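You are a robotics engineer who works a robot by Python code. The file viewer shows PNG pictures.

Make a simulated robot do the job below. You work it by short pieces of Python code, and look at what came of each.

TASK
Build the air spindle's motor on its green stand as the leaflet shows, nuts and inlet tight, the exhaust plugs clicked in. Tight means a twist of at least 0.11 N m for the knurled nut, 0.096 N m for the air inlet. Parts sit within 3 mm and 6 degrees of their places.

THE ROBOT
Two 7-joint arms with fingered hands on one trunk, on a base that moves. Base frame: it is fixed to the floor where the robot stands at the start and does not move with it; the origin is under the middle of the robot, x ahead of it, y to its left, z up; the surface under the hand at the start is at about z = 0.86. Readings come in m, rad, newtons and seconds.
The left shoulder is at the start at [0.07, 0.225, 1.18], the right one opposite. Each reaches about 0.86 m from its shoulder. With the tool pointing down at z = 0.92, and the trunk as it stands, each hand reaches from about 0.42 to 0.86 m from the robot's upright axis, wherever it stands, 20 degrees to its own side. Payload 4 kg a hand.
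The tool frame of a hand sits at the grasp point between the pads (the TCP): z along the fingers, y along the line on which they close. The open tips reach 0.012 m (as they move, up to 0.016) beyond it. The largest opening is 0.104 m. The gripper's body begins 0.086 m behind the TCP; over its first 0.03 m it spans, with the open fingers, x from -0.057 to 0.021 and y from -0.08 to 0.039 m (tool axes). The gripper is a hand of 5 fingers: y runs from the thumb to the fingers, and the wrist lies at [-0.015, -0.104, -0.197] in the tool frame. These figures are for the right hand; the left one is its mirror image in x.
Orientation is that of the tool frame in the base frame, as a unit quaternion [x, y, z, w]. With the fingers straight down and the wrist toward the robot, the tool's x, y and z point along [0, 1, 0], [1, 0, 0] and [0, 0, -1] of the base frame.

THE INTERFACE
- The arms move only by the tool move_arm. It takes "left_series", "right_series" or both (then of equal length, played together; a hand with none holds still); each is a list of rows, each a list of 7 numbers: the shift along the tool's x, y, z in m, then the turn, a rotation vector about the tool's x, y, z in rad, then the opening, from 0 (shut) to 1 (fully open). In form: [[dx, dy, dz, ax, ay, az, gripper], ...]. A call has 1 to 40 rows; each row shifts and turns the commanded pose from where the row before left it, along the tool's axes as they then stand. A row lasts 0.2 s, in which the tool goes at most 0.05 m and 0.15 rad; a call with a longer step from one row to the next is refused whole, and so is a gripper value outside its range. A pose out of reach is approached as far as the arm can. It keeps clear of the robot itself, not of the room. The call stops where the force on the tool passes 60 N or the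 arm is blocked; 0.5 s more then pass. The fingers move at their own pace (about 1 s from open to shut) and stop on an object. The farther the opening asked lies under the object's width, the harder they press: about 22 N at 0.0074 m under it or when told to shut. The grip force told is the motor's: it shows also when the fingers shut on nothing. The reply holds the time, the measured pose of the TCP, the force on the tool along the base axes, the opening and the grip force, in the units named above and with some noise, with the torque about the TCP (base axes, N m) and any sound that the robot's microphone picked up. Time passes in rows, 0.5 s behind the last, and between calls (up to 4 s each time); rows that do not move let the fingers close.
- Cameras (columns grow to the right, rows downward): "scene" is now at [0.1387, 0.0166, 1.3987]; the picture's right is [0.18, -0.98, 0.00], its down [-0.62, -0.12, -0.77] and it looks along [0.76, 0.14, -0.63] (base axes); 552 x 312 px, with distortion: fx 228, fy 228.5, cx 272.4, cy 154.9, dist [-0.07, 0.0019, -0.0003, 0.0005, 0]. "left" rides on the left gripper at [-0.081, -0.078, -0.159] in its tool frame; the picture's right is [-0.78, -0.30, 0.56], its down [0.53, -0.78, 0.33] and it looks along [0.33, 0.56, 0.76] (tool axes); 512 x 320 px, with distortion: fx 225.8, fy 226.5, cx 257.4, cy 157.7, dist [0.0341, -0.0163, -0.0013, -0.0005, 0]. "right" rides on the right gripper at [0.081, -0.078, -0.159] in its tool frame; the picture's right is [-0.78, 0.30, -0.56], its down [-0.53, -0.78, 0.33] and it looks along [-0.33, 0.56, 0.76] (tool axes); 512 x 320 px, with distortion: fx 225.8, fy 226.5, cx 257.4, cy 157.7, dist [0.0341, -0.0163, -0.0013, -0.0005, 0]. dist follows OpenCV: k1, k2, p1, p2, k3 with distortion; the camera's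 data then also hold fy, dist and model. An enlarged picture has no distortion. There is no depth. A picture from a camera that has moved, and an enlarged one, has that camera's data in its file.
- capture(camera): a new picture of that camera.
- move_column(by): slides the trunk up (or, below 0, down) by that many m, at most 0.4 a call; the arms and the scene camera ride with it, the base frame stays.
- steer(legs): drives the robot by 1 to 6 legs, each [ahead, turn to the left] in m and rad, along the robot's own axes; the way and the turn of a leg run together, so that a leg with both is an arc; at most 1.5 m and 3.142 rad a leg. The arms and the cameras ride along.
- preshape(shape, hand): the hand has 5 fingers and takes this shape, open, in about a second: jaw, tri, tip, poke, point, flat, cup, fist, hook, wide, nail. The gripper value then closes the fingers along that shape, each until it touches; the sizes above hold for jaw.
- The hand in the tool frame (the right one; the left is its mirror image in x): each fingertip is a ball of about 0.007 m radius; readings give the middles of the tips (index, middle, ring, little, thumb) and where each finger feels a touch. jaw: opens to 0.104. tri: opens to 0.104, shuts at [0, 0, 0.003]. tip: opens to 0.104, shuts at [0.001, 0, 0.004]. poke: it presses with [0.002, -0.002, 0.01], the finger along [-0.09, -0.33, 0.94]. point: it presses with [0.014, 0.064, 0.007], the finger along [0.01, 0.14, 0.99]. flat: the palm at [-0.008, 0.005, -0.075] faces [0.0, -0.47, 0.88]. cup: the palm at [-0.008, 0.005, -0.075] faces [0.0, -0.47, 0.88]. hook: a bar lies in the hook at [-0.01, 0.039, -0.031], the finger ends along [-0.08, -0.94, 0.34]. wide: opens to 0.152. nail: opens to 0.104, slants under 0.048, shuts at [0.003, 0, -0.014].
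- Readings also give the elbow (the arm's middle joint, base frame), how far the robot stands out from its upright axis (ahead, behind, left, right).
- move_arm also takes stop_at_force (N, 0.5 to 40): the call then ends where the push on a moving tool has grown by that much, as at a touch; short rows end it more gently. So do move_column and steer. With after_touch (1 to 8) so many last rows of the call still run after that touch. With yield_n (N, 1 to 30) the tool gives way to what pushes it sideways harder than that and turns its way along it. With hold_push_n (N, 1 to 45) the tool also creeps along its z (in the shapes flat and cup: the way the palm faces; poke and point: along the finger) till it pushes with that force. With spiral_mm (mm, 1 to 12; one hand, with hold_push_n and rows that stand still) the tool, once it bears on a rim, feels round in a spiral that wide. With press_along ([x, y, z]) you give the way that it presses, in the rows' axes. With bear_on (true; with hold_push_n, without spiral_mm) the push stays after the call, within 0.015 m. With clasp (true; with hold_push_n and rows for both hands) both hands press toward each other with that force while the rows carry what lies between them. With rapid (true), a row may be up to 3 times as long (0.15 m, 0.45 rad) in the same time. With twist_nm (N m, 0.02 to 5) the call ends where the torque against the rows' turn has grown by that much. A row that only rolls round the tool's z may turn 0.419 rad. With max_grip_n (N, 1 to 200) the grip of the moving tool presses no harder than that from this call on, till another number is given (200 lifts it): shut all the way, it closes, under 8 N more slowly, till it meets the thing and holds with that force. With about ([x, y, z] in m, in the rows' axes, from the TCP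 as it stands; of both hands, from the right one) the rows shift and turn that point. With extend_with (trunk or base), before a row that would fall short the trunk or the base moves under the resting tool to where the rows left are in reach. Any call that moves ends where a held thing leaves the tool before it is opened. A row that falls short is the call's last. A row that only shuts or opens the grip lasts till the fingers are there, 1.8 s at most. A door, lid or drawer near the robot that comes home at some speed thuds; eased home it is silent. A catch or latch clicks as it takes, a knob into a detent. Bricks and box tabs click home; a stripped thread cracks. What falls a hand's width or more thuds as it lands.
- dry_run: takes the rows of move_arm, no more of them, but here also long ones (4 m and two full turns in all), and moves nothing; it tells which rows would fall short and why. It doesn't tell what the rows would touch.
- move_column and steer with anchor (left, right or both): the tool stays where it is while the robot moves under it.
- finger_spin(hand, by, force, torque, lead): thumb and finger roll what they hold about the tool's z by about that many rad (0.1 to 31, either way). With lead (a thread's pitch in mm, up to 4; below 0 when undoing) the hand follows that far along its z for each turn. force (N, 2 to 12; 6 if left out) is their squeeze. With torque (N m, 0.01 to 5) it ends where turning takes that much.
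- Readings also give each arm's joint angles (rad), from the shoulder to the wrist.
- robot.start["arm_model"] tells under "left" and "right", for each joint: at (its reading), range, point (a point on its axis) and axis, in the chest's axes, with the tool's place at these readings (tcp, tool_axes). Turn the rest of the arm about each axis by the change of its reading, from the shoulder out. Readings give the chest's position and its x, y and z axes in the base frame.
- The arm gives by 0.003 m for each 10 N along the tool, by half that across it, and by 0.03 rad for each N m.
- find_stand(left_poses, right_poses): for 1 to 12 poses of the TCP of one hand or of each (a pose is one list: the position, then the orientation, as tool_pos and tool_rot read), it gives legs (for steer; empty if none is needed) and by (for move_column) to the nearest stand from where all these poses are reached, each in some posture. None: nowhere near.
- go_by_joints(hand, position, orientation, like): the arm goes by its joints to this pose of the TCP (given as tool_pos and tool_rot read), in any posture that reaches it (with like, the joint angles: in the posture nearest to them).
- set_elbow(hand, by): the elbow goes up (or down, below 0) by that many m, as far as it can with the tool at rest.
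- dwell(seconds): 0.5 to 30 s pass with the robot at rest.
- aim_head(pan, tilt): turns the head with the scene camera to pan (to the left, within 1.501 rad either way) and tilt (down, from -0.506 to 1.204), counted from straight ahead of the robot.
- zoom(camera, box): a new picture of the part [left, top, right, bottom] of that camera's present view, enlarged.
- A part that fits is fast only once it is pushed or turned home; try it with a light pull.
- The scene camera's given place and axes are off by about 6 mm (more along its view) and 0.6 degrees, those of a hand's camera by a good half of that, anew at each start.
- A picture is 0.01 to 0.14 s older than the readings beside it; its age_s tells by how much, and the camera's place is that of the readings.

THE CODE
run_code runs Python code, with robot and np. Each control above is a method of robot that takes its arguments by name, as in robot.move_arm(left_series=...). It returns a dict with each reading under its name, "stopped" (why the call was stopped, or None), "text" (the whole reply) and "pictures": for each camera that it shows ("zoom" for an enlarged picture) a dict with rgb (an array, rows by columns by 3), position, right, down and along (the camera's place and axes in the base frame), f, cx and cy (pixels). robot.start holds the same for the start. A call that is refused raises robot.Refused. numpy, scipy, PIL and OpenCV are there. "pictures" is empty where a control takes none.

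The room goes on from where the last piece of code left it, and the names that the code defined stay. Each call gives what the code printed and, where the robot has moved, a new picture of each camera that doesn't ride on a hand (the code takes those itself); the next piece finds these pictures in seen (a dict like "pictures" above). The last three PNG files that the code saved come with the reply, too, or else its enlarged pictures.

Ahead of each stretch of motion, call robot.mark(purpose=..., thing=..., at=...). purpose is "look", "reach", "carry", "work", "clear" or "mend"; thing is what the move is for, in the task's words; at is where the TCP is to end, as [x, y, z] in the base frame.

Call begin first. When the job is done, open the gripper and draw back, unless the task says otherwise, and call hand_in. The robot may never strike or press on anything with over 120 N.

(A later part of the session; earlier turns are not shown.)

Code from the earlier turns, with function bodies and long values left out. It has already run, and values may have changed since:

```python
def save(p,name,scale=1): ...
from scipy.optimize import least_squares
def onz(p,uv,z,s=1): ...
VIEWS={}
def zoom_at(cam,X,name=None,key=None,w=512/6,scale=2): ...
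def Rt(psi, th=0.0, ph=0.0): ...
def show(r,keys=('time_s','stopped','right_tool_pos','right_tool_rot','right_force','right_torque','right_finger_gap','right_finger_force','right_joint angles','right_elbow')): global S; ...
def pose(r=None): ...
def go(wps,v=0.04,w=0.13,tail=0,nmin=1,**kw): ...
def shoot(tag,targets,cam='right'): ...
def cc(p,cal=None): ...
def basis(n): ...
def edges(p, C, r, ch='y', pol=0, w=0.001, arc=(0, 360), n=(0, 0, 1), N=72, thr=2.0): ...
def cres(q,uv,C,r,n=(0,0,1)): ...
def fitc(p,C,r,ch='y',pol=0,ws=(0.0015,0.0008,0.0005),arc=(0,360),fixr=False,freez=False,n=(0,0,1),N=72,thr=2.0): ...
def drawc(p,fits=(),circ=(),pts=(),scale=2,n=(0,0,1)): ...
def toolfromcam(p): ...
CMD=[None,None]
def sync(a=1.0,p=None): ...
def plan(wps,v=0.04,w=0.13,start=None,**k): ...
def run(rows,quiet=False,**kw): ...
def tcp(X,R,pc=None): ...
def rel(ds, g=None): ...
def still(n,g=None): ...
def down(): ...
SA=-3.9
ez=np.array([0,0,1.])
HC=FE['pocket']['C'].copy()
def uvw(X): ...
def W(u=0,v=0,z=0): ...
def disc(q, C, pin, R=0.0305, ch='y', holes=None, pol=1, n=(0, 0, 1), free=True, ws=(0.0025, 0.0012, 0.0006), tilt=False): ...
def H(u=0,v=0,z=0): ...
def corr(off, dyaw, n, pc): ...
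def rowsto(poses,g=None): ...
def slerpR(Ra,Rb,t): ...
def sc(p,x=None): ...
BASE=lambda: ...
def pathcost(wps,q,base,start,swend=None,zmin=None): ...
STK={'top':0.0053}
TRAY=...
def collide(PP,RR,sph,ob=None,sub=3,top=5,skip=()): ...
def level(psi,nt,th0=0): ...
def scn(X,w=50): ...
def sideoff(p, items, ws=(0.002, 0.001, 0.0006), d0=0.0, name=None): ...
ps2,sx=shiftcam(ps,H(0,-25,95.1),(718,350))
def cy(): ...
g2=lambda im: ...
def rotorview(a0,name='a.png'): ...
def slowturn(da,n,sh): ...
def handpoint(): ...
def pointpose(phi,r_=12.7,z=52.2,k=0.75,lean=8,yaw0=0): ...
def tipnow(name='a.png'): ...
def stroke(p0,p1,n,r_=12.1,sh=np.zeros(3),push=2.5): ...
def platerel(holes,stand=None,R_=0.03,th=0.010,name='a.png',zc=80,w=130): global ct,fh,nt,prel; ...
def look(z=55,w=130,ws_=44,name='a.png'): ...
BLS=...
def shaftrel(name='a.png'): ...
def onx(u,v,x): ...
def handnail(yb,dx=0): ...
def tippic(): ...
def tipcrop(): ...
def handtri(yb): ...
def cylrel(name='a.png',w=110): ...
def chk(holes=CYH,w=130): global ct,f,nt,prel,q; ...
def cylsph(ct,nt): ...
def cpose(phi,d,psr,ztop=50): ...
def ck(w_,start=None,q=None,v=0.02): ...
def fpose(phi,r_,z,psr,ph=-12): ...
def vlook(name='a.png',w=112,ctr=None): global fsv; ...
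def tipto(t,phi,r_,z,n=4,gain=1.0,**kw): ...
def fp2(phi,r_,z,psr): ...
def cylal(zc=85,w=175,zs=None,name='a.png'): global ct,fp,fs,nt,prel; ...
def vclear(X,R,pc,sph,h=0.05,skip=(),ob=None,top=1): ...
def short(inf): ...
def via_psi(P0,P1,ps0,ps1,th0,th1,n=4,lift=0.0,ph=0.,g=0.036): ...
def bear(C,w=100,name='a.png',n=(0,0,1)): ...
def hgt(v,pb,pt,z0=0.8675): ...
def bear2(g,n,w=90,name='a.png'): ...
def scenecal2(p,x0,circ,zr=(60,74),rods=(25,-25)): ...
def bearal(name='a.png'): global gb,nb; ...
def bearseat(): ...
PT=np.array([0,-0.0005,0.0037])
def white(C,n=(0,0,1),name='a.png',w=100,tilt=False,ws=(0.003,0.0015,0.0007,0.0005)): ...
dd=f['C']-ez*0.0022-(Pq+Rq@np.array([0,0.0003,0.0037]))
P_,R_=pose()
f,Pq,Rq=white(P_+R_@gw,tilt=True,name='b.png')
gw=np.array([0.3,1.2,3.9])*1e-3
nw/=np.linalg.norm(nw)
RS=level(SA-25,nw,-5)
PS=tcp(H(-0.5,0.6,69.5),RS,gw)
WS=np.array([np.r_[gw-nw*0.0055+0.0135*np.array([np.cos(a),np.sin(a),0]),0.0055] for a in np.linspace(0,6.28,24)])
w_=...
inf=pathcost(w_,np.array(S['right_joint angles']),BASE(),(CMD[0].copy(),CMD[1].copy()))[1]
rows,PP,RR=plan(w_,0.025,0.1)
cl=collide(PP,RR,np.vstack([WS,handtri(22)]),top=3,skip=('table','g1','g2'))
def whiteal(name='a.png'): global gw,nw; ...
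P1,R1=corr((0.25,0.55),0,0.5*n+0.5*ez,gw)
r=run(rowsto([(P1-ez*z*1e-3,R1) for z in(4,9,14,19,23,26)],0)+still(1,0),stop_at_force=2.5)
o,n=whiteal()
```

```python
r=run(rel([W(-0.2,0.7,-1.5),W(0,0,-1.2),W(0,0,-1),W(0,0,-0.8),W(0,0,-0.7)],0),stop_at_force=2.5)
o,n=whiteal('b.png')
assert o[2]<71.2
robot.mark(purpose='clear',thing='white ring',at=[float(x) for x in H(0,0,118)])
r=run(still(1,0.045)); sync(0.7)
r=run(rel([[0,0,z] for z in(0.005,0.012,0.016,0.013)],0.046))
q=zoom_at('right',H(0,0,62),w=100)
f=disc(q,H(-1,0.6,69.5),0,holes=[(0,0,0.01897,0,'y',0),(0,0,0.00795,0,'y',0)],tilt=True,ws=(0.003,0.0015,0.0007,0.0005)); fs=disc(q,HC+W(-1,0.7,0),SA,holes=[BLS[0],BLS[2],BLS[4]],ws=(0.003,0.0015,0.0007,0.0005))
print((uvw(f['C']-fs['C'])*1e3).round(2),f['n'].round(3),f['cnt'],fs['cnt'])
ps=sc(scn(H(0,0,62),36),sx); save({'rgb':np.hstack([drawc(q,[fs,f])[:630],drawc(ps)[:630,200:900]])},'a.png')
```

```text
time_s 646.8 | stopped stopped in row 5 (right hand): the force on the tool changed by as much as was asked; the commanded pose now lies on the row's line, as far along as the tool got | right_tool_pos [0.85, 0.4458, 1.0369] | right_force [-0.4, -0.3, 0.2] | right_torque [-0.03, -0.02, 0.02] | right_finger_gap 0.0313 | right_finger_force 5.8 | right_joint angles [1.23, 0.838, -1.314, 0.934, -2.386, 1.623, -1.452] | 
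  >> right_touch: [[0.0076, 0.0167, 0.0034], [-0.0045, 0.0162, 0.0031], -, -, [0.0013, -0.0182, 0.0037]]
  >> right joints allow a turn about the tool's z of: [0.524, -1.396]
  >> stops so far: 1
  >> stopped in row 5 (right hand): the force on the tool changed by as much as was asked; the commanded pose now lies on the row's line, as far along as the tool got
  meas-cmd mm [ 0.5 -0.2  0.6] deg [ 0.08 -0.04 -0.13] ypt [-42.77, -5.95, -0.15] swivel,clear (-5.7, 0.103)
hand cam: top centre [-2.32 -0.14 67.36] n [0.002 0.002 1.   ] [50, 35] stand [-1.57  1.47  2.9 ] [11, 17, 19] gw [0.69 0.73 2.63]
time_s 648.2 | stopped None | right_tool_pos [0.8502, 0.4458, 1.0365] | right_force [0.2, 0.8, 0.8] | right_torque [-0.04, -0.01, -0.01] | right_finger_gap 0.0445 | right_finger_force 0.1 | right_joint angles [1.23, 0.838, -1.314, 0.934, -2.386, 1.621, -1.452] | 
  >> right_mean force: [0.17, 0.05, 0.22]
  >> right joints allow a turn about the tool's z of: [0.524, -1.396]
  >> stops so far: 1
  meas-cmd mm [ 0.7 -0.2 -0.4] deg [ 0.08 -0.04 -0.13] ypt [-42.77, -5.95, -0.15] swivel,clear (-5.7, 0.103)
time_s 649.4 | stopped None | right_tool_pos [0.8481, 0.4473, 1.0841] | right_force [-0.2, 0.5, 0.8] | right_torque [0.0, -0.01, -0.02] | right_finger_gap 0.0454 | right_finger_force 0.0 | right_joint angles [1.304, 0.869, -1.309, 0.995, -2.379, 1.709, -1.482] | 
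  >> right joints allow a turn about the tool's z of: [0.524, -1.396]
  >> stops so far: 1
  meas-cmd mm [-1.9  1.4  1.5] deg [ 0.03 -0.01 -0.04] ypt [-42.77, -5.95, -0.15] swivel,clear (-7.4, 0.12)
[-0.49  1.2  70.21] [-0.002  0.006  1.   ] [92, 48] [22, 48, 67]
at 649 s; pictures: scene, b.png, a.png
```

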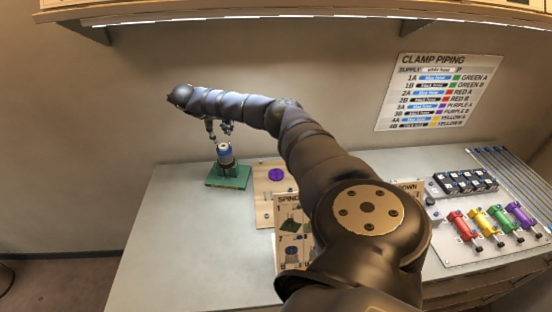

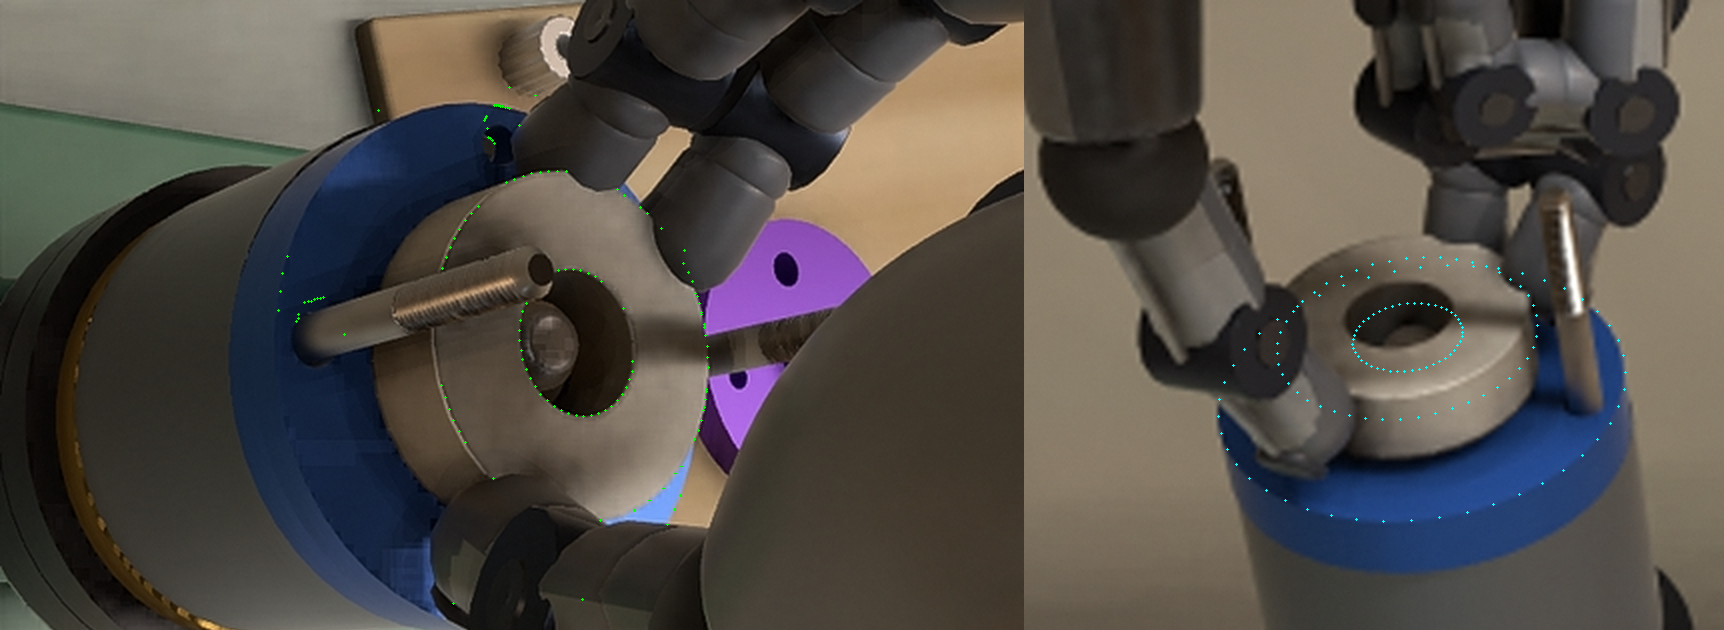

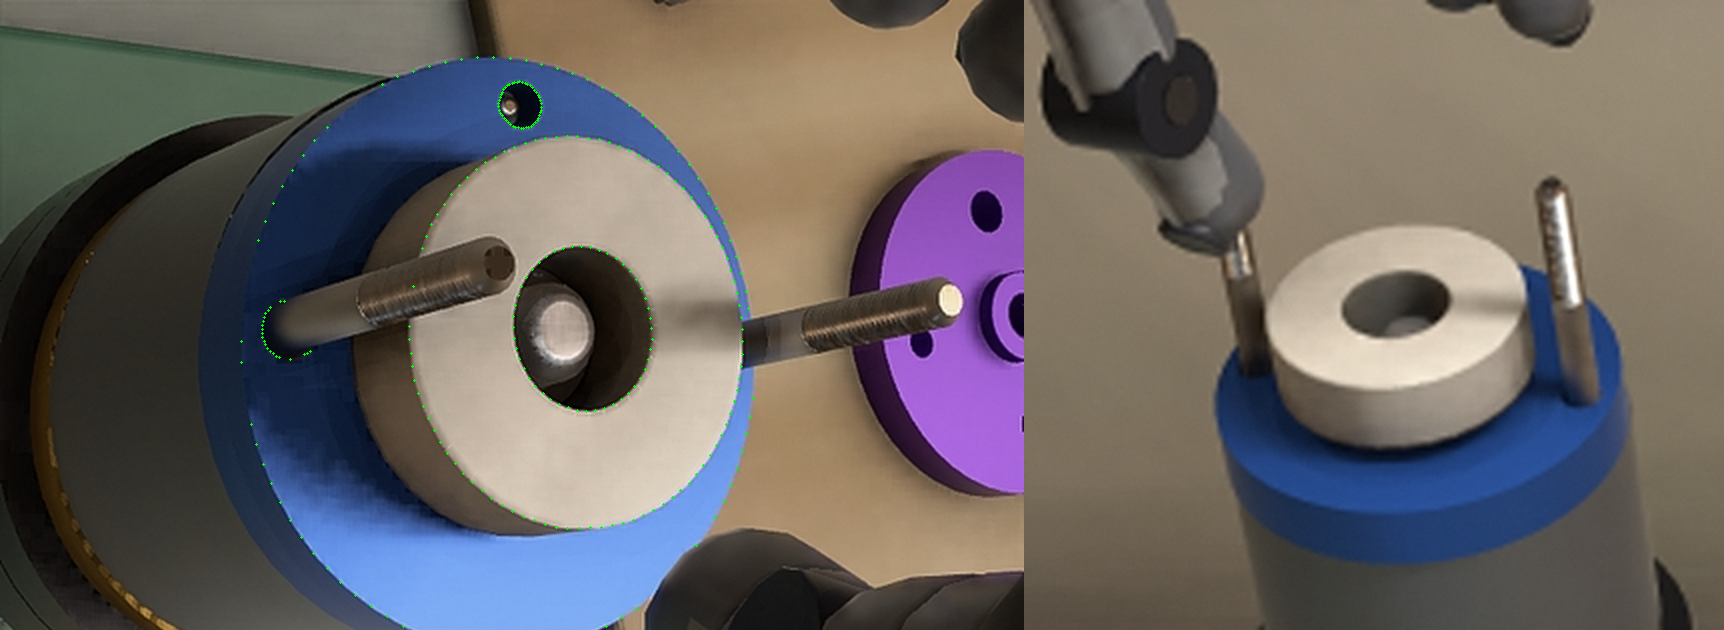

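```python
STK['top']=0.0702
p=scn(H(0,0,62),36); xs,e=scenecal2(p,sx,[(H(0,0,0),0.035,'y',0,(120,280))][:0],zr=(58,92),rods=(25,-25)); ps=sc(p,xs)
print(sideoff(ps,[[(H(0,25),(58,72),0.0025),(H(0,-25),(58,90),0.0025)],[(H(0,0),(60,69),0.019)],[(H(0,0),(47,54),0.030)],[(H(0,0),(25,43),0.030)]],ws=(0.003,0.0015,0.0008),name='a.png'),e)
tips=disc(q,fs['C'],SA,holes=[(0.025,90,0.0015,0.0951,'y',0),(0.025,-90,0.0015,0.0951,'y',-1)],free=False,ws=(0.001,0.0006)); print('rod tips centre rel plate',(uvw(tips['C']-fs['C'])*1e3).round(2),tips['cnt'])
print([k for k in VIEWS if 'sleeve' in k])
ims=[drawc(VIEWS[k]) for k in VIEWS if 'sleeve' in k][:3]
qs=zoom_at('scene',np.array([0.742,0.049,0.91]),w=60); VIEWS['35s_sleeve']=qs
ims.append(np.pad(drawc(qs),((0,10),(0,0),(0,0)))[:640,40:1064])
while len(ims)<4: ims.append(ims[0]*0)
save({'rgb':g2(np.vstack([np.hstack(ims[:2]),np.hstack(ims[2:4])]))},'b.png',0.8)
```

```text
([(np.float64(0.01), [26, 47], 0.25), (np.float64(0.39), [3], 1.17), (np.float64(0.17), [13], 0.32), (np.float64(-0.33), [22], 0.23)], array([-0.39,  0.92,  0.  ])) 0.24804346922634843
rod tips centre rel plate [0.41 0.   0.  ] [43, 48]
['1_sleeve', '12_sleeve', '16_sleeve', '33_sleeve']
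at 649 s; pictures: a.png, b.png
```

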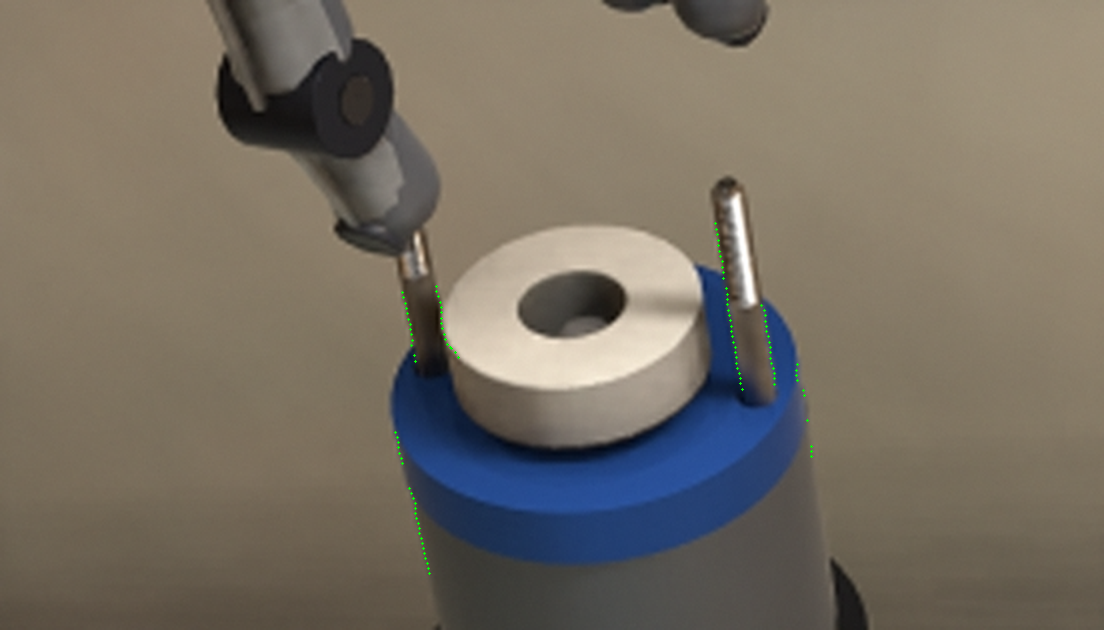

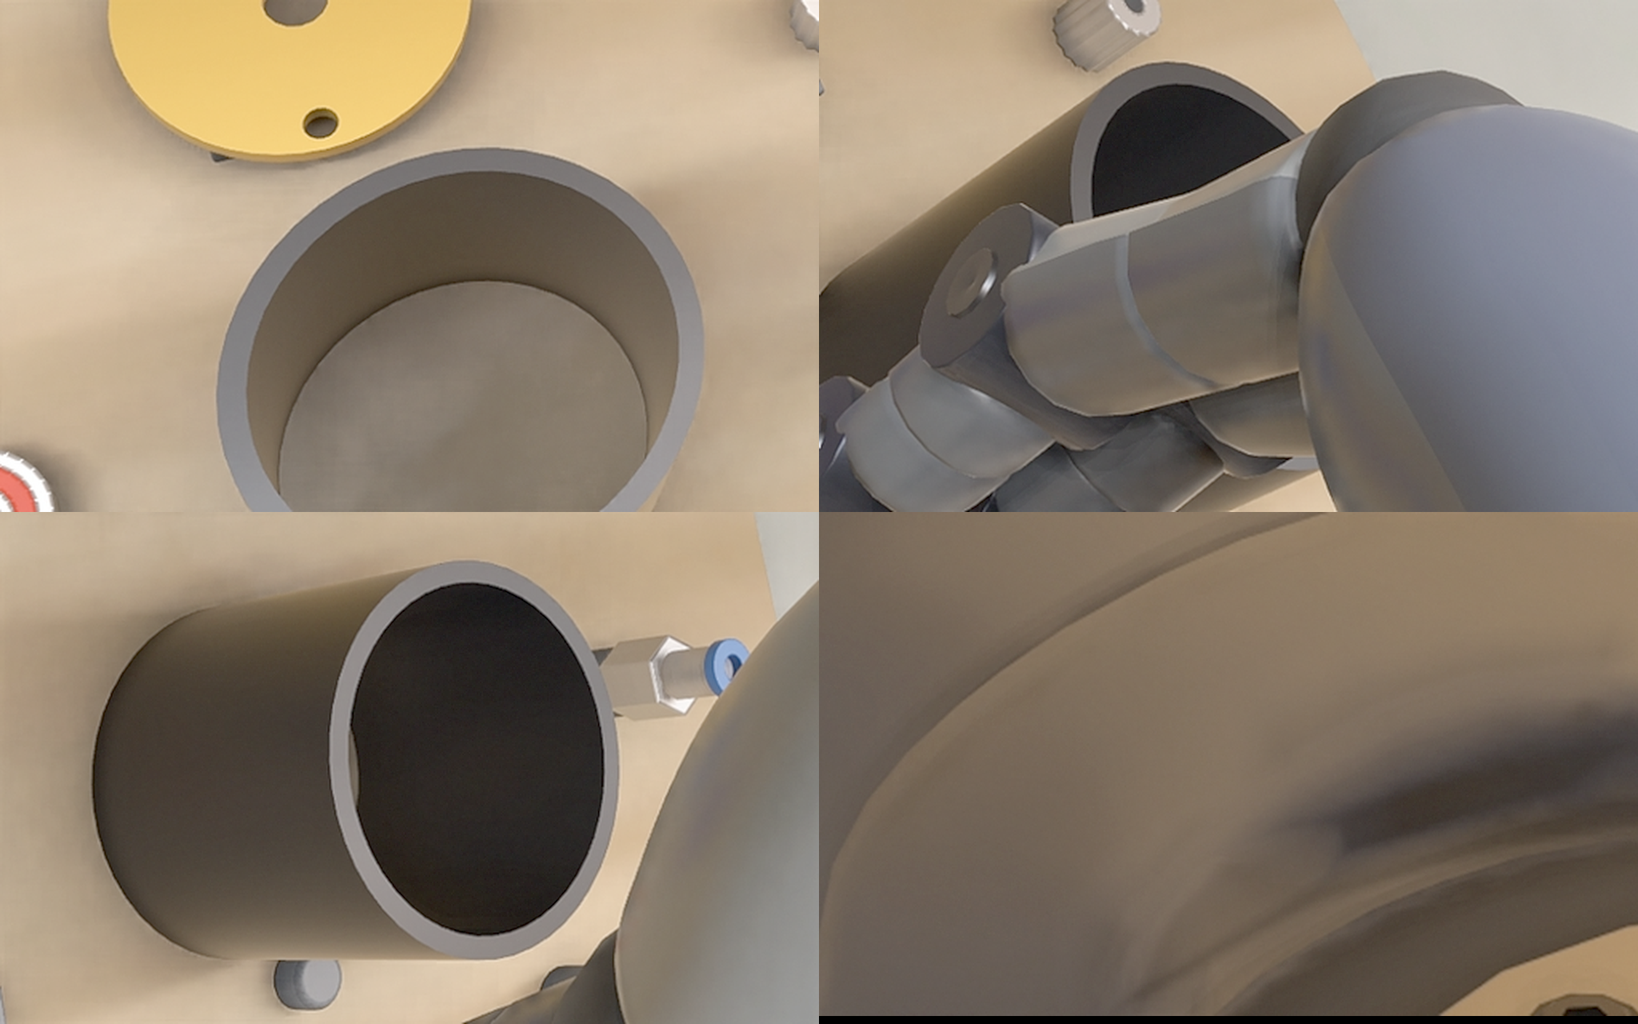

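```python
v1,v16=VIEWS['1_sleeve'],VIEWS['16_sleeve']
for z in(0.938,0.941,0.944,0.947):
    a=fitc(v1,onz(cc(v1),P_(461,372) if False else (461/0.8,372/0.8),z,2),0.035,'b',-1,ws=(0.003,0.0015,0.0007)); b=fitc(v16,onz(cc(v16),(474/0.8,760/0.8-640),z,2),0.035,'b',-1,ws=(0.003,0.0015,0.0007))
    bi=fitc(v16,b['C'],0.031,'y',1,ws=(0.002,0.001,0.0005))
    bb=fitc(v16,np.r_[b['C'][:2],0.8675],b['r'],'y',1,ws=(0.004,0.002,0.001),arc=(20,150),fixr=True)
    print(z,a['C'].round(4),round(a['r'],4),a['n'],'|',b['C'].round(4),round(b['r'],4),b['n'],'inner',round(bi['r'],4),bi['n'],'bottom',None if bb is None else (bb['C'].round(4),bb['n']))
save({'rgb':g2(drawc(v16,[b,bi,bb]))},'a.png')
```

```text
0.938 [0.7423 0.0466 0.938 ] 0.0346 52 | [0.7425 0.0456 0.938 ] 0.0346 59 inner 0.0306 72 bottom (array([0.743 , 0.0472, 0.8675]), 72)
0.941 [0.7417 0.0468 0.941 ] 0.0343 52 | [0.743  0.0482 0.941 ] 0.0343 59 inner 0.0303 72 bottom (array([0.743 , 0.0476, 0.8675]), 72)
0.944 [0.7411 0.047  0.944 ] 0.034 52 | [0.7436 0.0509 0.944 ] 0.0339 59 inner 0.03 72 bottom (array([0.7431, 0.048 , 0.8675]), 72)
0.947 [0.7405 0.0472 0.947 ] 0.0338 52 | [0.7441 0.0536 0.947 ] 0.0336 59 inner 0.0297 72 bottom (array([0.7461, 0.0517, 0.8675]), 7)
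at 649 s; pictures: a.png
```

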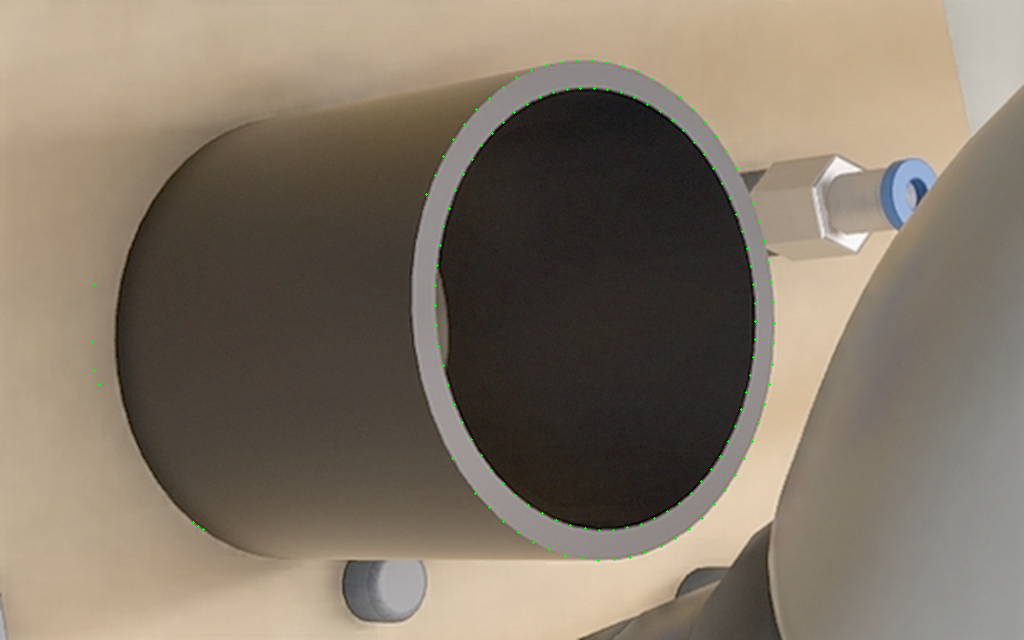

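```python
CSL=np.array([0.7425,0.047,0.939]); TRAY['sleeve']=(0.7425,0.047,0.035,0.939)
q0=np.array(S['right_joint angles']); st=(CMD[0].copy(),CMD[1].copy())
for ps in(-45,-60,-75,-90):
    R_=Rt(ps,0); P_=CSL-ez*0.014-R_@PT
    w_=[(CMD[0]+[-0.01,-0.04,0.003],CMD[1],0.06),(np.r_[0.79,0.22,1.04],Rt((ps-43)/2,-2),0.085),(P_+[0.005,0.02,0.06],R_,0.086),(P_,R_,0.086)]
    inf=pathcost(w_,q0,BASE(),st)[1]; print(ps,short(inf))
    for psr in(-58,-45,-30):
        RS=Rt(SA+psr,0); PS=H(0,0,71.5-14)-RS@PT
        w2=[(P_+[0,0.005,0.06],R_,0.),(np.r_[0.80,0.28,1.12],slerpR(R_,RS,0.5),0.),(PS+[0,-0.04,0.108],RS,0.),(PS+ez*0.102,RS,0.),(PS,RS,0.)]
        if ps==-60: print('   ',psr,short(pathcost(w2,inf['q'],BASE(),(P_,R_))[1]),vclear(H(0,0,57.5),RS,PT,np.vstack([handtri(36),handtri(46)]),skip=('housing',),top=2))
```

```text
-45 {'n': 13.0, 'mg': 0.29, 'elb': -0.02, 'clr': 0.075, 'err': 0.0, 'wall': 0.062, 'sw': 50.0, 'q': array([ 0.82,  1.75, -1.79,  1.56, -2.38,  0.75, -0.97])}
-60 {'n': 13.0, 'mg': 0.28, 'elb': -0.032, 'clr': 0.086, 'err': 0.0, 'wall': 0.062, 'sw': 47.0, 'q': array([ 0.8 ,  1.7 , -1.72,  1.51, -2.21,  0.92, -0.9 ])}
    -58 {'n': 17.0, 'mg': 0.02, 'elb': -0.02, 'clr': 0.094, 'err': 0.0, 'wall': 0.046, 'sw': -14.0, 'q': array([ 1.24,  0.63, -1.18,  0.51, -2.44,  1.73, -1.11])} [('rodR', np.float64(3.9), 1, [-27.0, 20.0, -39.0]), ('rodL', np.float64(10.7), 1, [0.0, -37.0, 3.0])]
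    -45 {'n': 17.0, 'mg': 0.1, 'elb': -0.019, 'clr': 0.087, 'err': 0.0, 'wall': 0.07, 'sw': -12.0, 'q': array([ 1.18,  0.76, -1.17,  0.79, -2.45,  1.7 , -1.19])} [('rodR', np.float64(0.3), 1, [-27.0, 14.0, -39.0]), ('pin', np.float64(12.3), 1, [9.0, 36.0, 4.0])]
    -30 {'n': 17.0, 'mg': 0.2, 'elb': -0.017, 'clr': 0.087, 'err': 0.0, 'wall': 0.068, 'sw': -10.0, 'q': array([ 1.12,  0.87, -1.17,  1.  , -2.46,  1.61, -1.33])} [('rodR', np.float64(-2.4), 1, [-27.0, 14.0, -39.0]), ('pin', np.float64(7.0), 1, [9.0, 36.0, 4.0])]
-75 {'n': 13.0, 'mg': 0.28, 'elb': -0.045, 'clr': 0.097, 'err': 0.0, 'wall': 0.062, 'sw': 44.0, 'q': array([ 0.78,  1.64, -1.65,  1.43, -2.05,  1.07, -0.82])}
-90 {'n': 13.0, 'mg': 0.26, 'elb': -0.052, 'clr': 0.106, 'err': 0.0, 'wall': 0.062, 'sw': 41.0, 'q': array([ 0.77,  1.58, -1.59,  1.31, -1.9 ,  1.2 , -0.73])}
at 649 s; pictures: none, as the robot has not moved
```

```python
Rs=Rt(-62,4); Ps=CSL-ez*0.010-Rs@PT
w_=[(CMD[0]+[-0.01,-0.04,0.003],CMD[1],0.06),(np.r_[0.79,0.22,1.04],Rt(-52,0),0.085),(Ps+[0.005,0.02,0.065],Rs,0.086),(Ps+ez*0.03,Rs,0.086)]
inf=pathcost(w_+[(Ps,Rs,0.086)],q0,BASE(),st)[1]; print(short(inf))
for psr in(-55,-50,-45):
    RS=Rt(SA+psr,4); PS=H(0,0,71.5-10)-RS@PT
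    w2=[(Ps+[0,0.005,0.06],Rs,0.),(np.r_[0.80,0.28,1.12],slerpR(Rs,RS,0.5),0.),(PS+[0,-0.04,0.104],RS,0.),(PS+ez*0.101,RS,0.),(PS,RS,0.)]
    print('   ',psr,short(pathcost(w2,inf['q'],BASE(),(Ps,Rs))[1]),vclear(H(0,0,61.5),RS,PT,np.vstack([handtri(36),handtri(46)]),skip=('housing',),top=1))
rows,PP,RR=plan(w_); cl=collide(PP,RR,np.vstack([handtri(30),handtri(50)]),top=2); print(cl); assert cl[0][1]>3
robot.mark(purpose='reach',thing='sleeve',at=[float(x) for x in Ps])
r=go(w_,tail=1); print(r['right_fingertips'])
SLH=[(0,0,0.0345,0,'b',-1),(0,0,0.0305,0,'y',1)]
def sleeve(C,n=(0,0,1),name='a.png',w=135,tilt=False,ws=(0.0018,0.001,0.0006),holes=None):
    q=zoom_at('right',C,w=w); f=disc(q,C,0,holes=holes or [(0,0,0.0345,0,'y',0),(0,0,0.0305,0,'y',1)],n=n,tilt=tilt,ws=ws); Pq,Rq=toolfromcam(q)
    print('sleeve',f['C'].round(4),f['n'].round(4),f['cnt'],'in tool',(Rq.T@(f['C']-Pq)*1e3).round(2),'pads - top',((Pq+Rq@PT-f['C'])*1e3).round(2))
    save({'rgb':g2(drawc(q,[f]))},name); return f,Pq,Rq
f,Pq,Rq=sleeve(CSL)
shoot('36',{'inlet':np.array([0.7354,-0.0576,0.895]),'n2':np.array([0.8009,-0.0411,0.878]),'p1':np.array([0.674,-0.024,0.885]),'p2':np.array([0.670,-0.079,0.885])});
```

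```text
{'n': 13.0, 'mg': 0.28, 'elb': -0.024, 'clr': 0.081, 'err': 0.0, 'wall': 0.062, 'sw': 48.0, 'q': array([ 0.81,  1.72, -1.74,  1.55, -2.26,  0.89, -0.79])}
    -55 {'n': 17.0, 'mg': 0.06, 'elb': -0.014, 'clr': 0.088, 'err': 0.0, 'wall': 0.062, 'sw': -13.0, 'q': array([ 1.19,  0.74, -1.17,  0.75, -2.44,  1.75, -1.02])} [('rodR', np.float64(6.4), 1, [-27.0, 20.0, -39.0])]
    -50 {'n': 17.0, 'mg': 0.09, 'elb': -0.014, 'clr': 0.087, 'err': 0.0, 'wall': 0.071, 'sw': -12.0, 'q': array([ 1.17,  0.78, -1.17,  0.84, -2.45,  1.73, -1.06])} [('rodR', np.float64(4.9), 1, [-27.0, 20.0, -39.0])]
    -45 {'n': 17.0, 'mg': 0.12, 'elb': -0.014, 'clr': 0.087, 'err': 0.0, 'wall': 0.08, 'sw': -12.0, 'q': array([ 1.15,  0.82, -1.17,  0.91, -2.46,  1.7 , -1.11])} [('rodR', np.float64(3.8), 1, [-27.0, 14.0, -39.0])]
[('sleeve', np.float64(12.1), 13, [-9.0, 30.0, 4.0]), ('rodR', np.float64(22.2), 1, [-9.0, 30.0, 4.0])]
time_s 652.6 | stopped None | right_tool_pos [0.74, 0.0446, 0.9634] | right_force [-0.3, -0.6, 0.2] | right_torque [0.0, 0.0, 0.03] | right_finger_gap 0.0845 | right_finger_force 0.1 | right_joint angles [0.801, 1.796, -1.662, 1.616, -2.229, 0.941, -0.846] | 
  >> right joints allow a turn about the tool's z of: [2.094, -2.967]
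  >> stops so far: 1
  meas-cmd mm [-2.5 -1.8  0.7] deg [0.18 0.03 0.02] ypt [-61.98, 4.06, 0.17] swivel,clear (44.3, 0.093)
[[0.0086, 0.0499, 0.0045], [-0.0082, 0.0503, 0.0043], [-0.0241, -0.0062, -0.056], [-0.036, -0.0082, -0.0618], [0.0, -0.0507, 0.003]]
sleeve [0.7426 0.0461 0.9402] [0. 0. 1.] [91, 84] in tool [ 0.35  0.78 23.82] pads - top [-2.14  0.25 20.05]
at 653 s; pictures: scene, a.png
```

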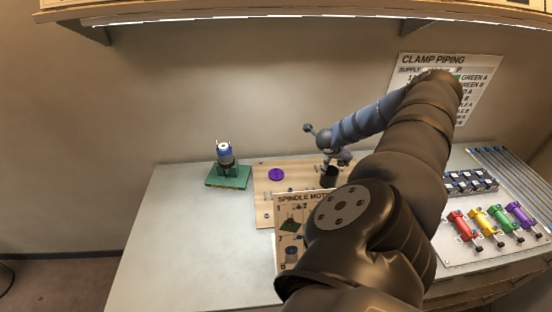

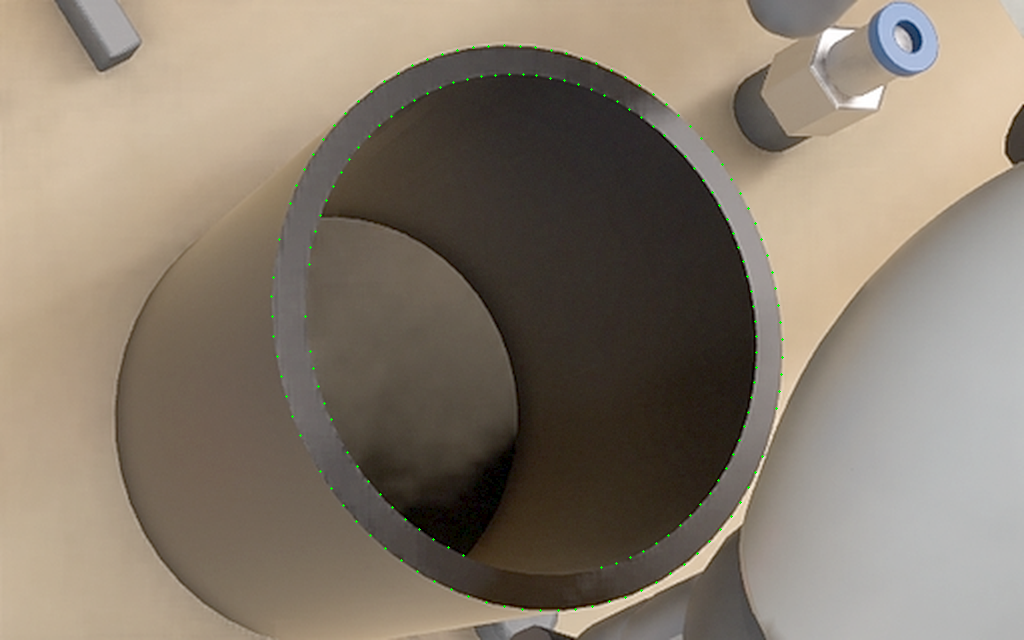

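```python
q=zoom_at('right',CSL-ez*0.03,w=165); f=disc(q,f['C'],0,holes=[(0,0,0.0345,0,'y',0),(0,0,0.0305,0,'y',1)],ws=(0.0015,0.0008,0.0005)); Pq,Rq=toolfromcam(q)
for h in(0.071,0.072,0.073):
    Cb=f['C']-ez*h; eo=edges(q,Cb,0.0345,'y',1,0.0015,N=120,arc=(10,130)); ei=edges(q,Cb,0.0305,'y',-1,0.0015,N=120,arc=(200,300))
    print(h,len(eo),np.median(cres(cc(q),eo,Cb,0.0345)).round(2),len(ei),np.median(cres(cc(q),ei,Cb,0.0305)).round(2))
save({'rgb':g2(drawc(q,[f,{'uv':eo},{'uv':ei}]))},'b.png')
dd=f['C']-ez*0.0105-(Pq+Rq@np.array([0,0.0002,0.0037])); dd[:2]*=0.75
r=run(rel([[dd[0]*0.6,dd[1]*0.6,dd[2]*0.35],[dd[0]*0.4,dd[1]*0.4,dd[2]*0.35],[0,0,dd[2]*0.2],[0,0,dd[2]*0.1]],0.083)+still(3,0.0),max_grip_n=10); print(r['right_fingertips'],r.get('right_touch'))
f,Pq,Rq=sleeve(f['C'],tilt=True); gs=Rq.T@(f['C']-Pq); ns=Rq.T@f['n']
assert r['right_finger_force']>8 and r['right_finger_gap']>0.05
robot.mark(purpose='carry',thing='sleeve',at=[float(x) for x in H(0,0,66)])
r=run(rel([[0,0,0.002],[0,0,0.005],[0,0,0.007]],0.0)+still(3,0.0)); print(r['right_fingertips'],r.get('right_touch'))
P_,R_=pose(); f,Pq,Rq=sleeve(P_+R_@gs,n=R_@ns,tilt=True); gs=Rq.T@(f['C']-Pq); ns=Rq.T@f['n']
```

```text
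0.071 120 -1.26 92 2.17
0.072 120 -0.69 91 1.07
0.073 120 -0.15 91 -0.04
time_s 655.4 | stopped None | right_tool_pos [0.7435, 0.0462, 0.9344] | right_force [-0.4, 0.3, 0.2] | right_torque [0.05, 0.01, 0.02] | right_finger_gap 0.0627 | right_finger_force 9.9 | right_joint angles [0.771, 1.719, -1.698, 1.545, -2.248, 0.892, -0.794] | 
  >> right_mean force: [0.02, 0.35, 0.27]
  >> right_touch: [[0.0082, 0.0316, 0.0041], [-0.0083, 0.0326, 0.004], -, -, [0.001, -0.0348, 0.0028]]
  >> right joints allow a turn about the tool's z of: [1.92, -0.698]
  >> stops so far: 1
  meas-cmd mm [0.5 0.1 2. ] deg [0.2  0.16 0.02] ypt [-61.97, 3.97, 0.31] swivel,clear (47.4, 0.082)
[[0.0093, 0.0372, 0.0035], [-0.0076, 0.0377, 0.0041], [-0.0245, -0.0072, -0.06], [-0.0346, -0.0079, -0.0661], [-0.0009, -0.0408, 0.0025]] [[0.0082, 0.0316, 0.0041], [-0.0083, 0.0326, 0.004], None, None, [0.001, -0.0348, 0.0028]]
sleeve [0.7426 0.0457 0.9382] [-0.0026  0.009   1.    ] [55, 60] in tool [-1.22  0.76 -5.62] pads - top [ 1.03  2.02 -9.21]
time_s 656.7 | stopped None | right_tool_pos [0.743, 0.0476, 0.9471] | right_force [0.1, 0.2, -1.5] | right_torque [0.01, -0.03, -0.01] | right_finger_gap 0.0625 | right_finger_force 9.9 | right_joint angles [0.777, 1.751, -1.674, 1.574, -2.239, 0.915, -0.819] | 
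  >> right_mean force: [-0.29, 0.07, -1.54]
  >> right_touch: [[0.0085, 0.0313, 0.0036], [-0.0081, 0.0324, 0.0043], -, -, [-0.0007, -0.0352, 0.0027]]
  >> right joints allow a turn about the tool's z of: [1.92, -0.698]
  >> stops so far: 1
  meas-cmd mm [-0.   1.5  0.7] deg [0.11 0.02 0.01] ypt [-61.98, 4.06, 0.17] swivel,clear (46.0, 0.088)
[[0.0093, 0.0372, 0.0035], [-0.0076, 0.0377, 0.0041], [-0.0249, -0.005, -0.065], [-0.0359, -0.0062, -0.0704], [-0.0009, -0.0408, 0.0025]] [[0.0085, 0.0313, 0.0036], [-0.0081, 0.0324, 0.0043], None, None, [-0.0007, -0.0352, 0.0027]]
sleeve [0.7417 0.0446 0.9518] [0.0011 0.0062 1.    ] [50, 51] in tool [-1.2   0.49 -5.93] pads - top [ 1.17  1.79 -9.52]
at 657 s; pictures: scene, b.png, a.png
```

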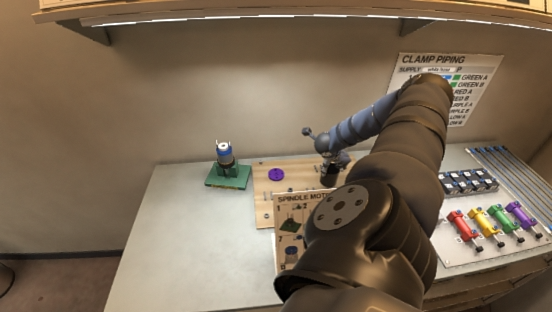

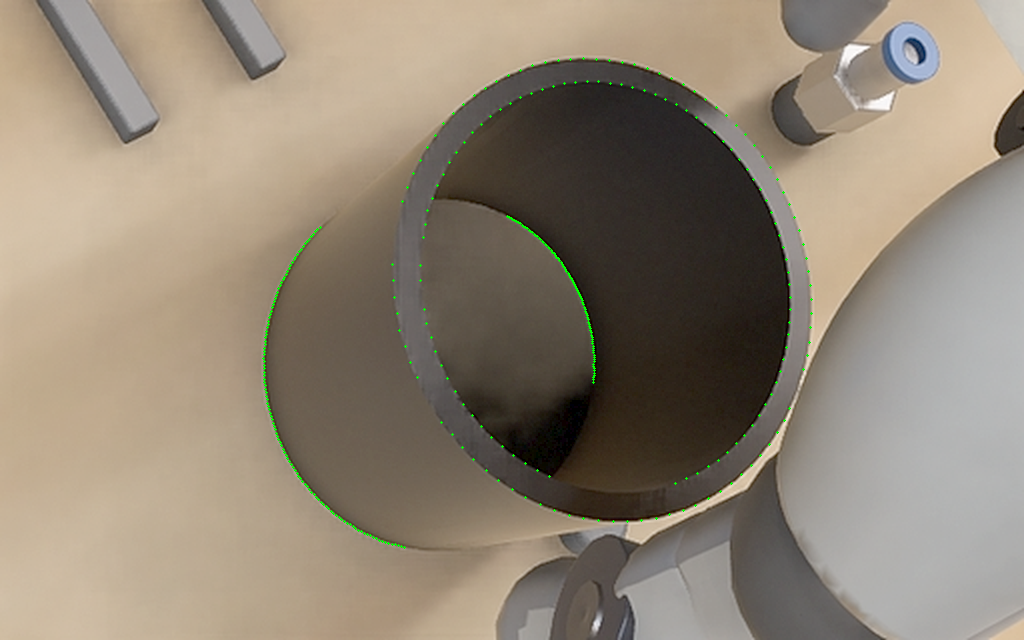

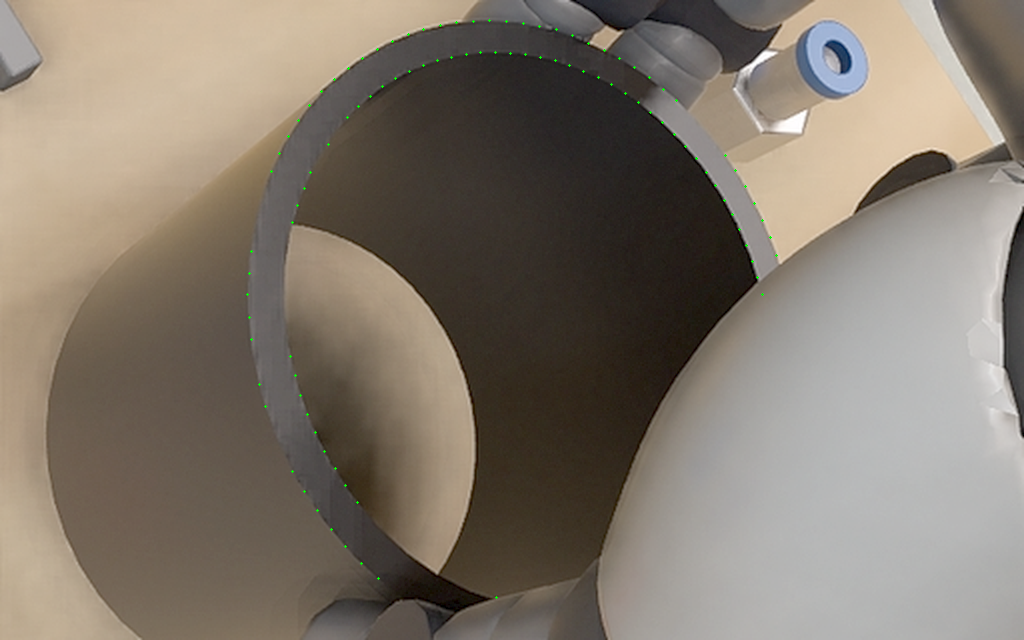

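```python
HSL=0.073
def sleevefit(q,C,n,ws=(0.0015,0.0008,0.0005)):
    cam=np.array(cc(q)['position']); az=np.rad2deg(np.arctan2(*(cam-C)[[1,0]])); qq=cc(q)
    e1,e2,_=basis(ez); a0=np.rad2deg(np.arctan2(e1[1],e1[0])); sg=np.sign(np.cross(e1,e2)[2]); A=lambda a,b:tuple(sorted(((az+a-a0)*sg,(az+b-a0)*sg)))
    it=[(0,0.0345,0,(0,360)),(0,0.0305,1,(0,360)),(HSL,0.0345,0,A(-70,55)),(HSL,0.0305,0,A(150,235))]
    for w in ws:
        ob=[edges(q,C-n*h,r_,'y',pol,w,arc=arc,n=n,N=96 if h==0 else 60) for h,r_,pol,arc in it]
        def un(x): nn=n+np.array([x[3],x[4],0])*15; return C+x[:3],nn/np.linalg.norm(nn)
        def fn(x,sep=False):
            c_,n_=un(x); o=[cres(qq,uv,c_-n_*h,r_,n_) if len(uv) else np.zeros(0) for uv,(h,r_,_,_) in zip(ob,it)]
            return o if sep else np.concatenate(o)
        s=least_squares(fn,np.zeros(5),x_scale=1e-3,loss='cauchy',f_scale=0.5); res=fn(s.x,True); C,n=un(s.x)
    return {'C':C,'n':n,'cnt':[int((np.abs(r_)<0.8).sum()) for r_ in res],'uv':np.vstack([uv[np.abs(r_)<0.8] for uv,r_ in zip(ob,res) if len(uv)])}
P_,R_=pose(); q=zoom_at('right',P_+R_@gs-ez*0.03,w=175); Pq,Rq=toolfromcam(q); f=sleevefit(q,Pq+Rq@gs,Rq@ns); gs=Rq.T@(f['C']-Pq); ns=Rq.T@f['n']
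print(gs*1e3,ns,f['n'],f['cnt']); save({'rgb':g2(drawc(q,[f]))},'b.png')
TRAY.pop('sleeve',None)
e1=np.cross(ns,[0,1,0]); e1/=np.linalg.norm(e1); e2=np.cross(ns,e1)
SS=np.array([np.r_[gs-ns*z+0.0325*(np.cos(a)*e1+np.sin(a)*e2),0.002] for z in(0.04,0.06,0.071) for a in np.arange(0,6.28,0.1)])
RS=level(SA-47,ns,4); PS=tcp(H(-0.8,0.6,73),RS,gs)
w_=[(CMD[0]+[0.003,0.012,0.05],CMD[1],0.),(np.r_[0.80,0.28,1.115],slerpR(CMD[1],RS,0.5),0.),(PS+[-0.008,-0.05,0.105],RS,0.),(PS+ez*0.103,RS,0.)]
inf=pathcost(w_,np.array(S['right_joint angles']),BASE(),(CMD[0].copy(),CMD[1].copy()))[1]; print(short(inf))
rows,PP,RR=plan(w_,0.03); cl=collide(PP,RR,np.vstack([SS,handtri(38)]),top=3,skip=('table',)); print(cl)
assert inf['mg']>0.05 and cl[0][1]>3 and inf['elb']<0
r=go(w_,v=0.032,tail=1); print(r.get('right_touch'),r['right_elbow'])
def slal(name='a.png',zr=(58,72)):
    global gs,ns,fsl
    P_,R_=pose(); C=P_+R_@gs; q=zoom_at('right',(C*0.4+H(0,0,45)*0.6),w=190); Pq,Rq=toolfromcam(q); fsl=f=sleevefit(q,Pq+Rq@gs,Rq@ns); gs=Rq.T@(f['C']-Pq); ns=Rq.T@f['n']
    fs=disc(q,HC+W(-1,0.7,0),SA,holes=[(0,0,0.030,0.0553,'y',0),(0,0,0.030,0.0053,'o',0),(0.025,0,0.0025,0.0553,'y',1),(0.025,90,0.0029,0.0553,'y',1)],ws=(0.002,0.001,0.0005),free=False)
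    bot=f['C']-f['n']*HSL; o=uvw(bot-fs['C'])*1e3
    print('hand cam: bottom',o.round(2),'n',uvw(f['n']).round(4),f['cnt'],'stand',(uvw(fs['C']-HC)*1e3).round(2),fs['cnt'],'gs',(gs*1e3).round(2))
    p=scn(H(0,0,max(o[2]-5,40)),56); ps=sc(p,sx)
    so=sideoff(ps,[[(H(0,0),(46,54),0.030)],[(H(0,0),(12,43),0.030)],[(H(0,0),(o[2]+2,o[2]+22),0.0345)],[(H(0,0),(o[2]+25,o[2]+50),0.0345)]],ws=(0.003,0.0015,0.0008)); print('scene side: plate, cyl, sleeve low, sleeve high',[(float(a),b) for a,b,c in so[0]],'hand cam side %.2f'%(o[:2]@[-0.39,0.92]))
    save({'rgb':g2(np.hstack([drawc(q,[fs,f])[:630],drawc(ps,circ=[(H(*o),0.0345),(H(0,0,55.3),0.03),(H(0,0,0),0.0345)])[:630,200:900]]))},name); return o,f['n']
o,n=slal()
```

```text
[-1.0416  0.242  -6.3611] [ 0.0728 -0.0057 -0.9973] [0.0018 0.003  1.    ] [52, 53, 60, 60]
{'n': 14.0, 'mg': 0.08, 'elb': -0.015, 'clr': 0.097, 'err': 0.0, 'wall': 0.078, 'sw': -17.0, 'q': array([ 1.31,  0.86, -1.13,  0.99, -2.47,  1.9 , -1.17])}
[('rodL', np.float64(8.3), 18, [16.0, -23.0, 66.0]), ('rodR', np.float64(8.8), 18, [-27.0, 25.0, 63.0]), ('housing', np.float64(32.8), 18, [26.0, 1.0, 67.0])]
time_s 660.8 | stopped None | right_tool_pos [0.8501, 0.4449, 1.1317] | right_force [-0.1, -0.1, -2.3] | right_torque [-0.01, 0.04, -0.01] | right_finger_gap 0.062 | right_finger_force 10.4 | right_joint angles [1.36, 0.859, -1.246, 0.986, -2.389, 1.873, -1.133] | 
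  >> right_touch: [[0.0082, 0.0318, 0.004], [-0.0078, 0.0333, 0.0034], -, -, [-0.0007, -0.0352, 0.003]]
  >> right joints allow a turn about the tool's z of: [0.524, -1.745]
  >> stops so far: 1
  meas-cmd mm [-1.1 -0.9 -2. ] deg [-0.15 -0.28 -0.01] ypt [-64.57, 4.36, 0.07] swivel,clear (-11.9, 0.134)
[[0.0082, 0.0318, 0.004], [-0.0078, 0.0333, 0.0034], None, None, [-0.0007, -0.0352, 0.003]] [0.5891, 0.2827, 1.3121]
hand cam: bottom [ -0.2   -0.27 101.15] n [-0.0049 -0.0025  1.    ] [57, 19, 44, 60] stand [-2.24  0.92  0.  ] [50, 25, 0, 13] gs [-0.49  0.19 -6.15]
scene side: plate, cyl, sleeve low, sleeve high [(0.44, [15]), (1.04, [23]), (0.1, [40]), (-0.06, [51])] hand cam side -0.17
at 661 s; pictures: scene, b.png, a.png
```

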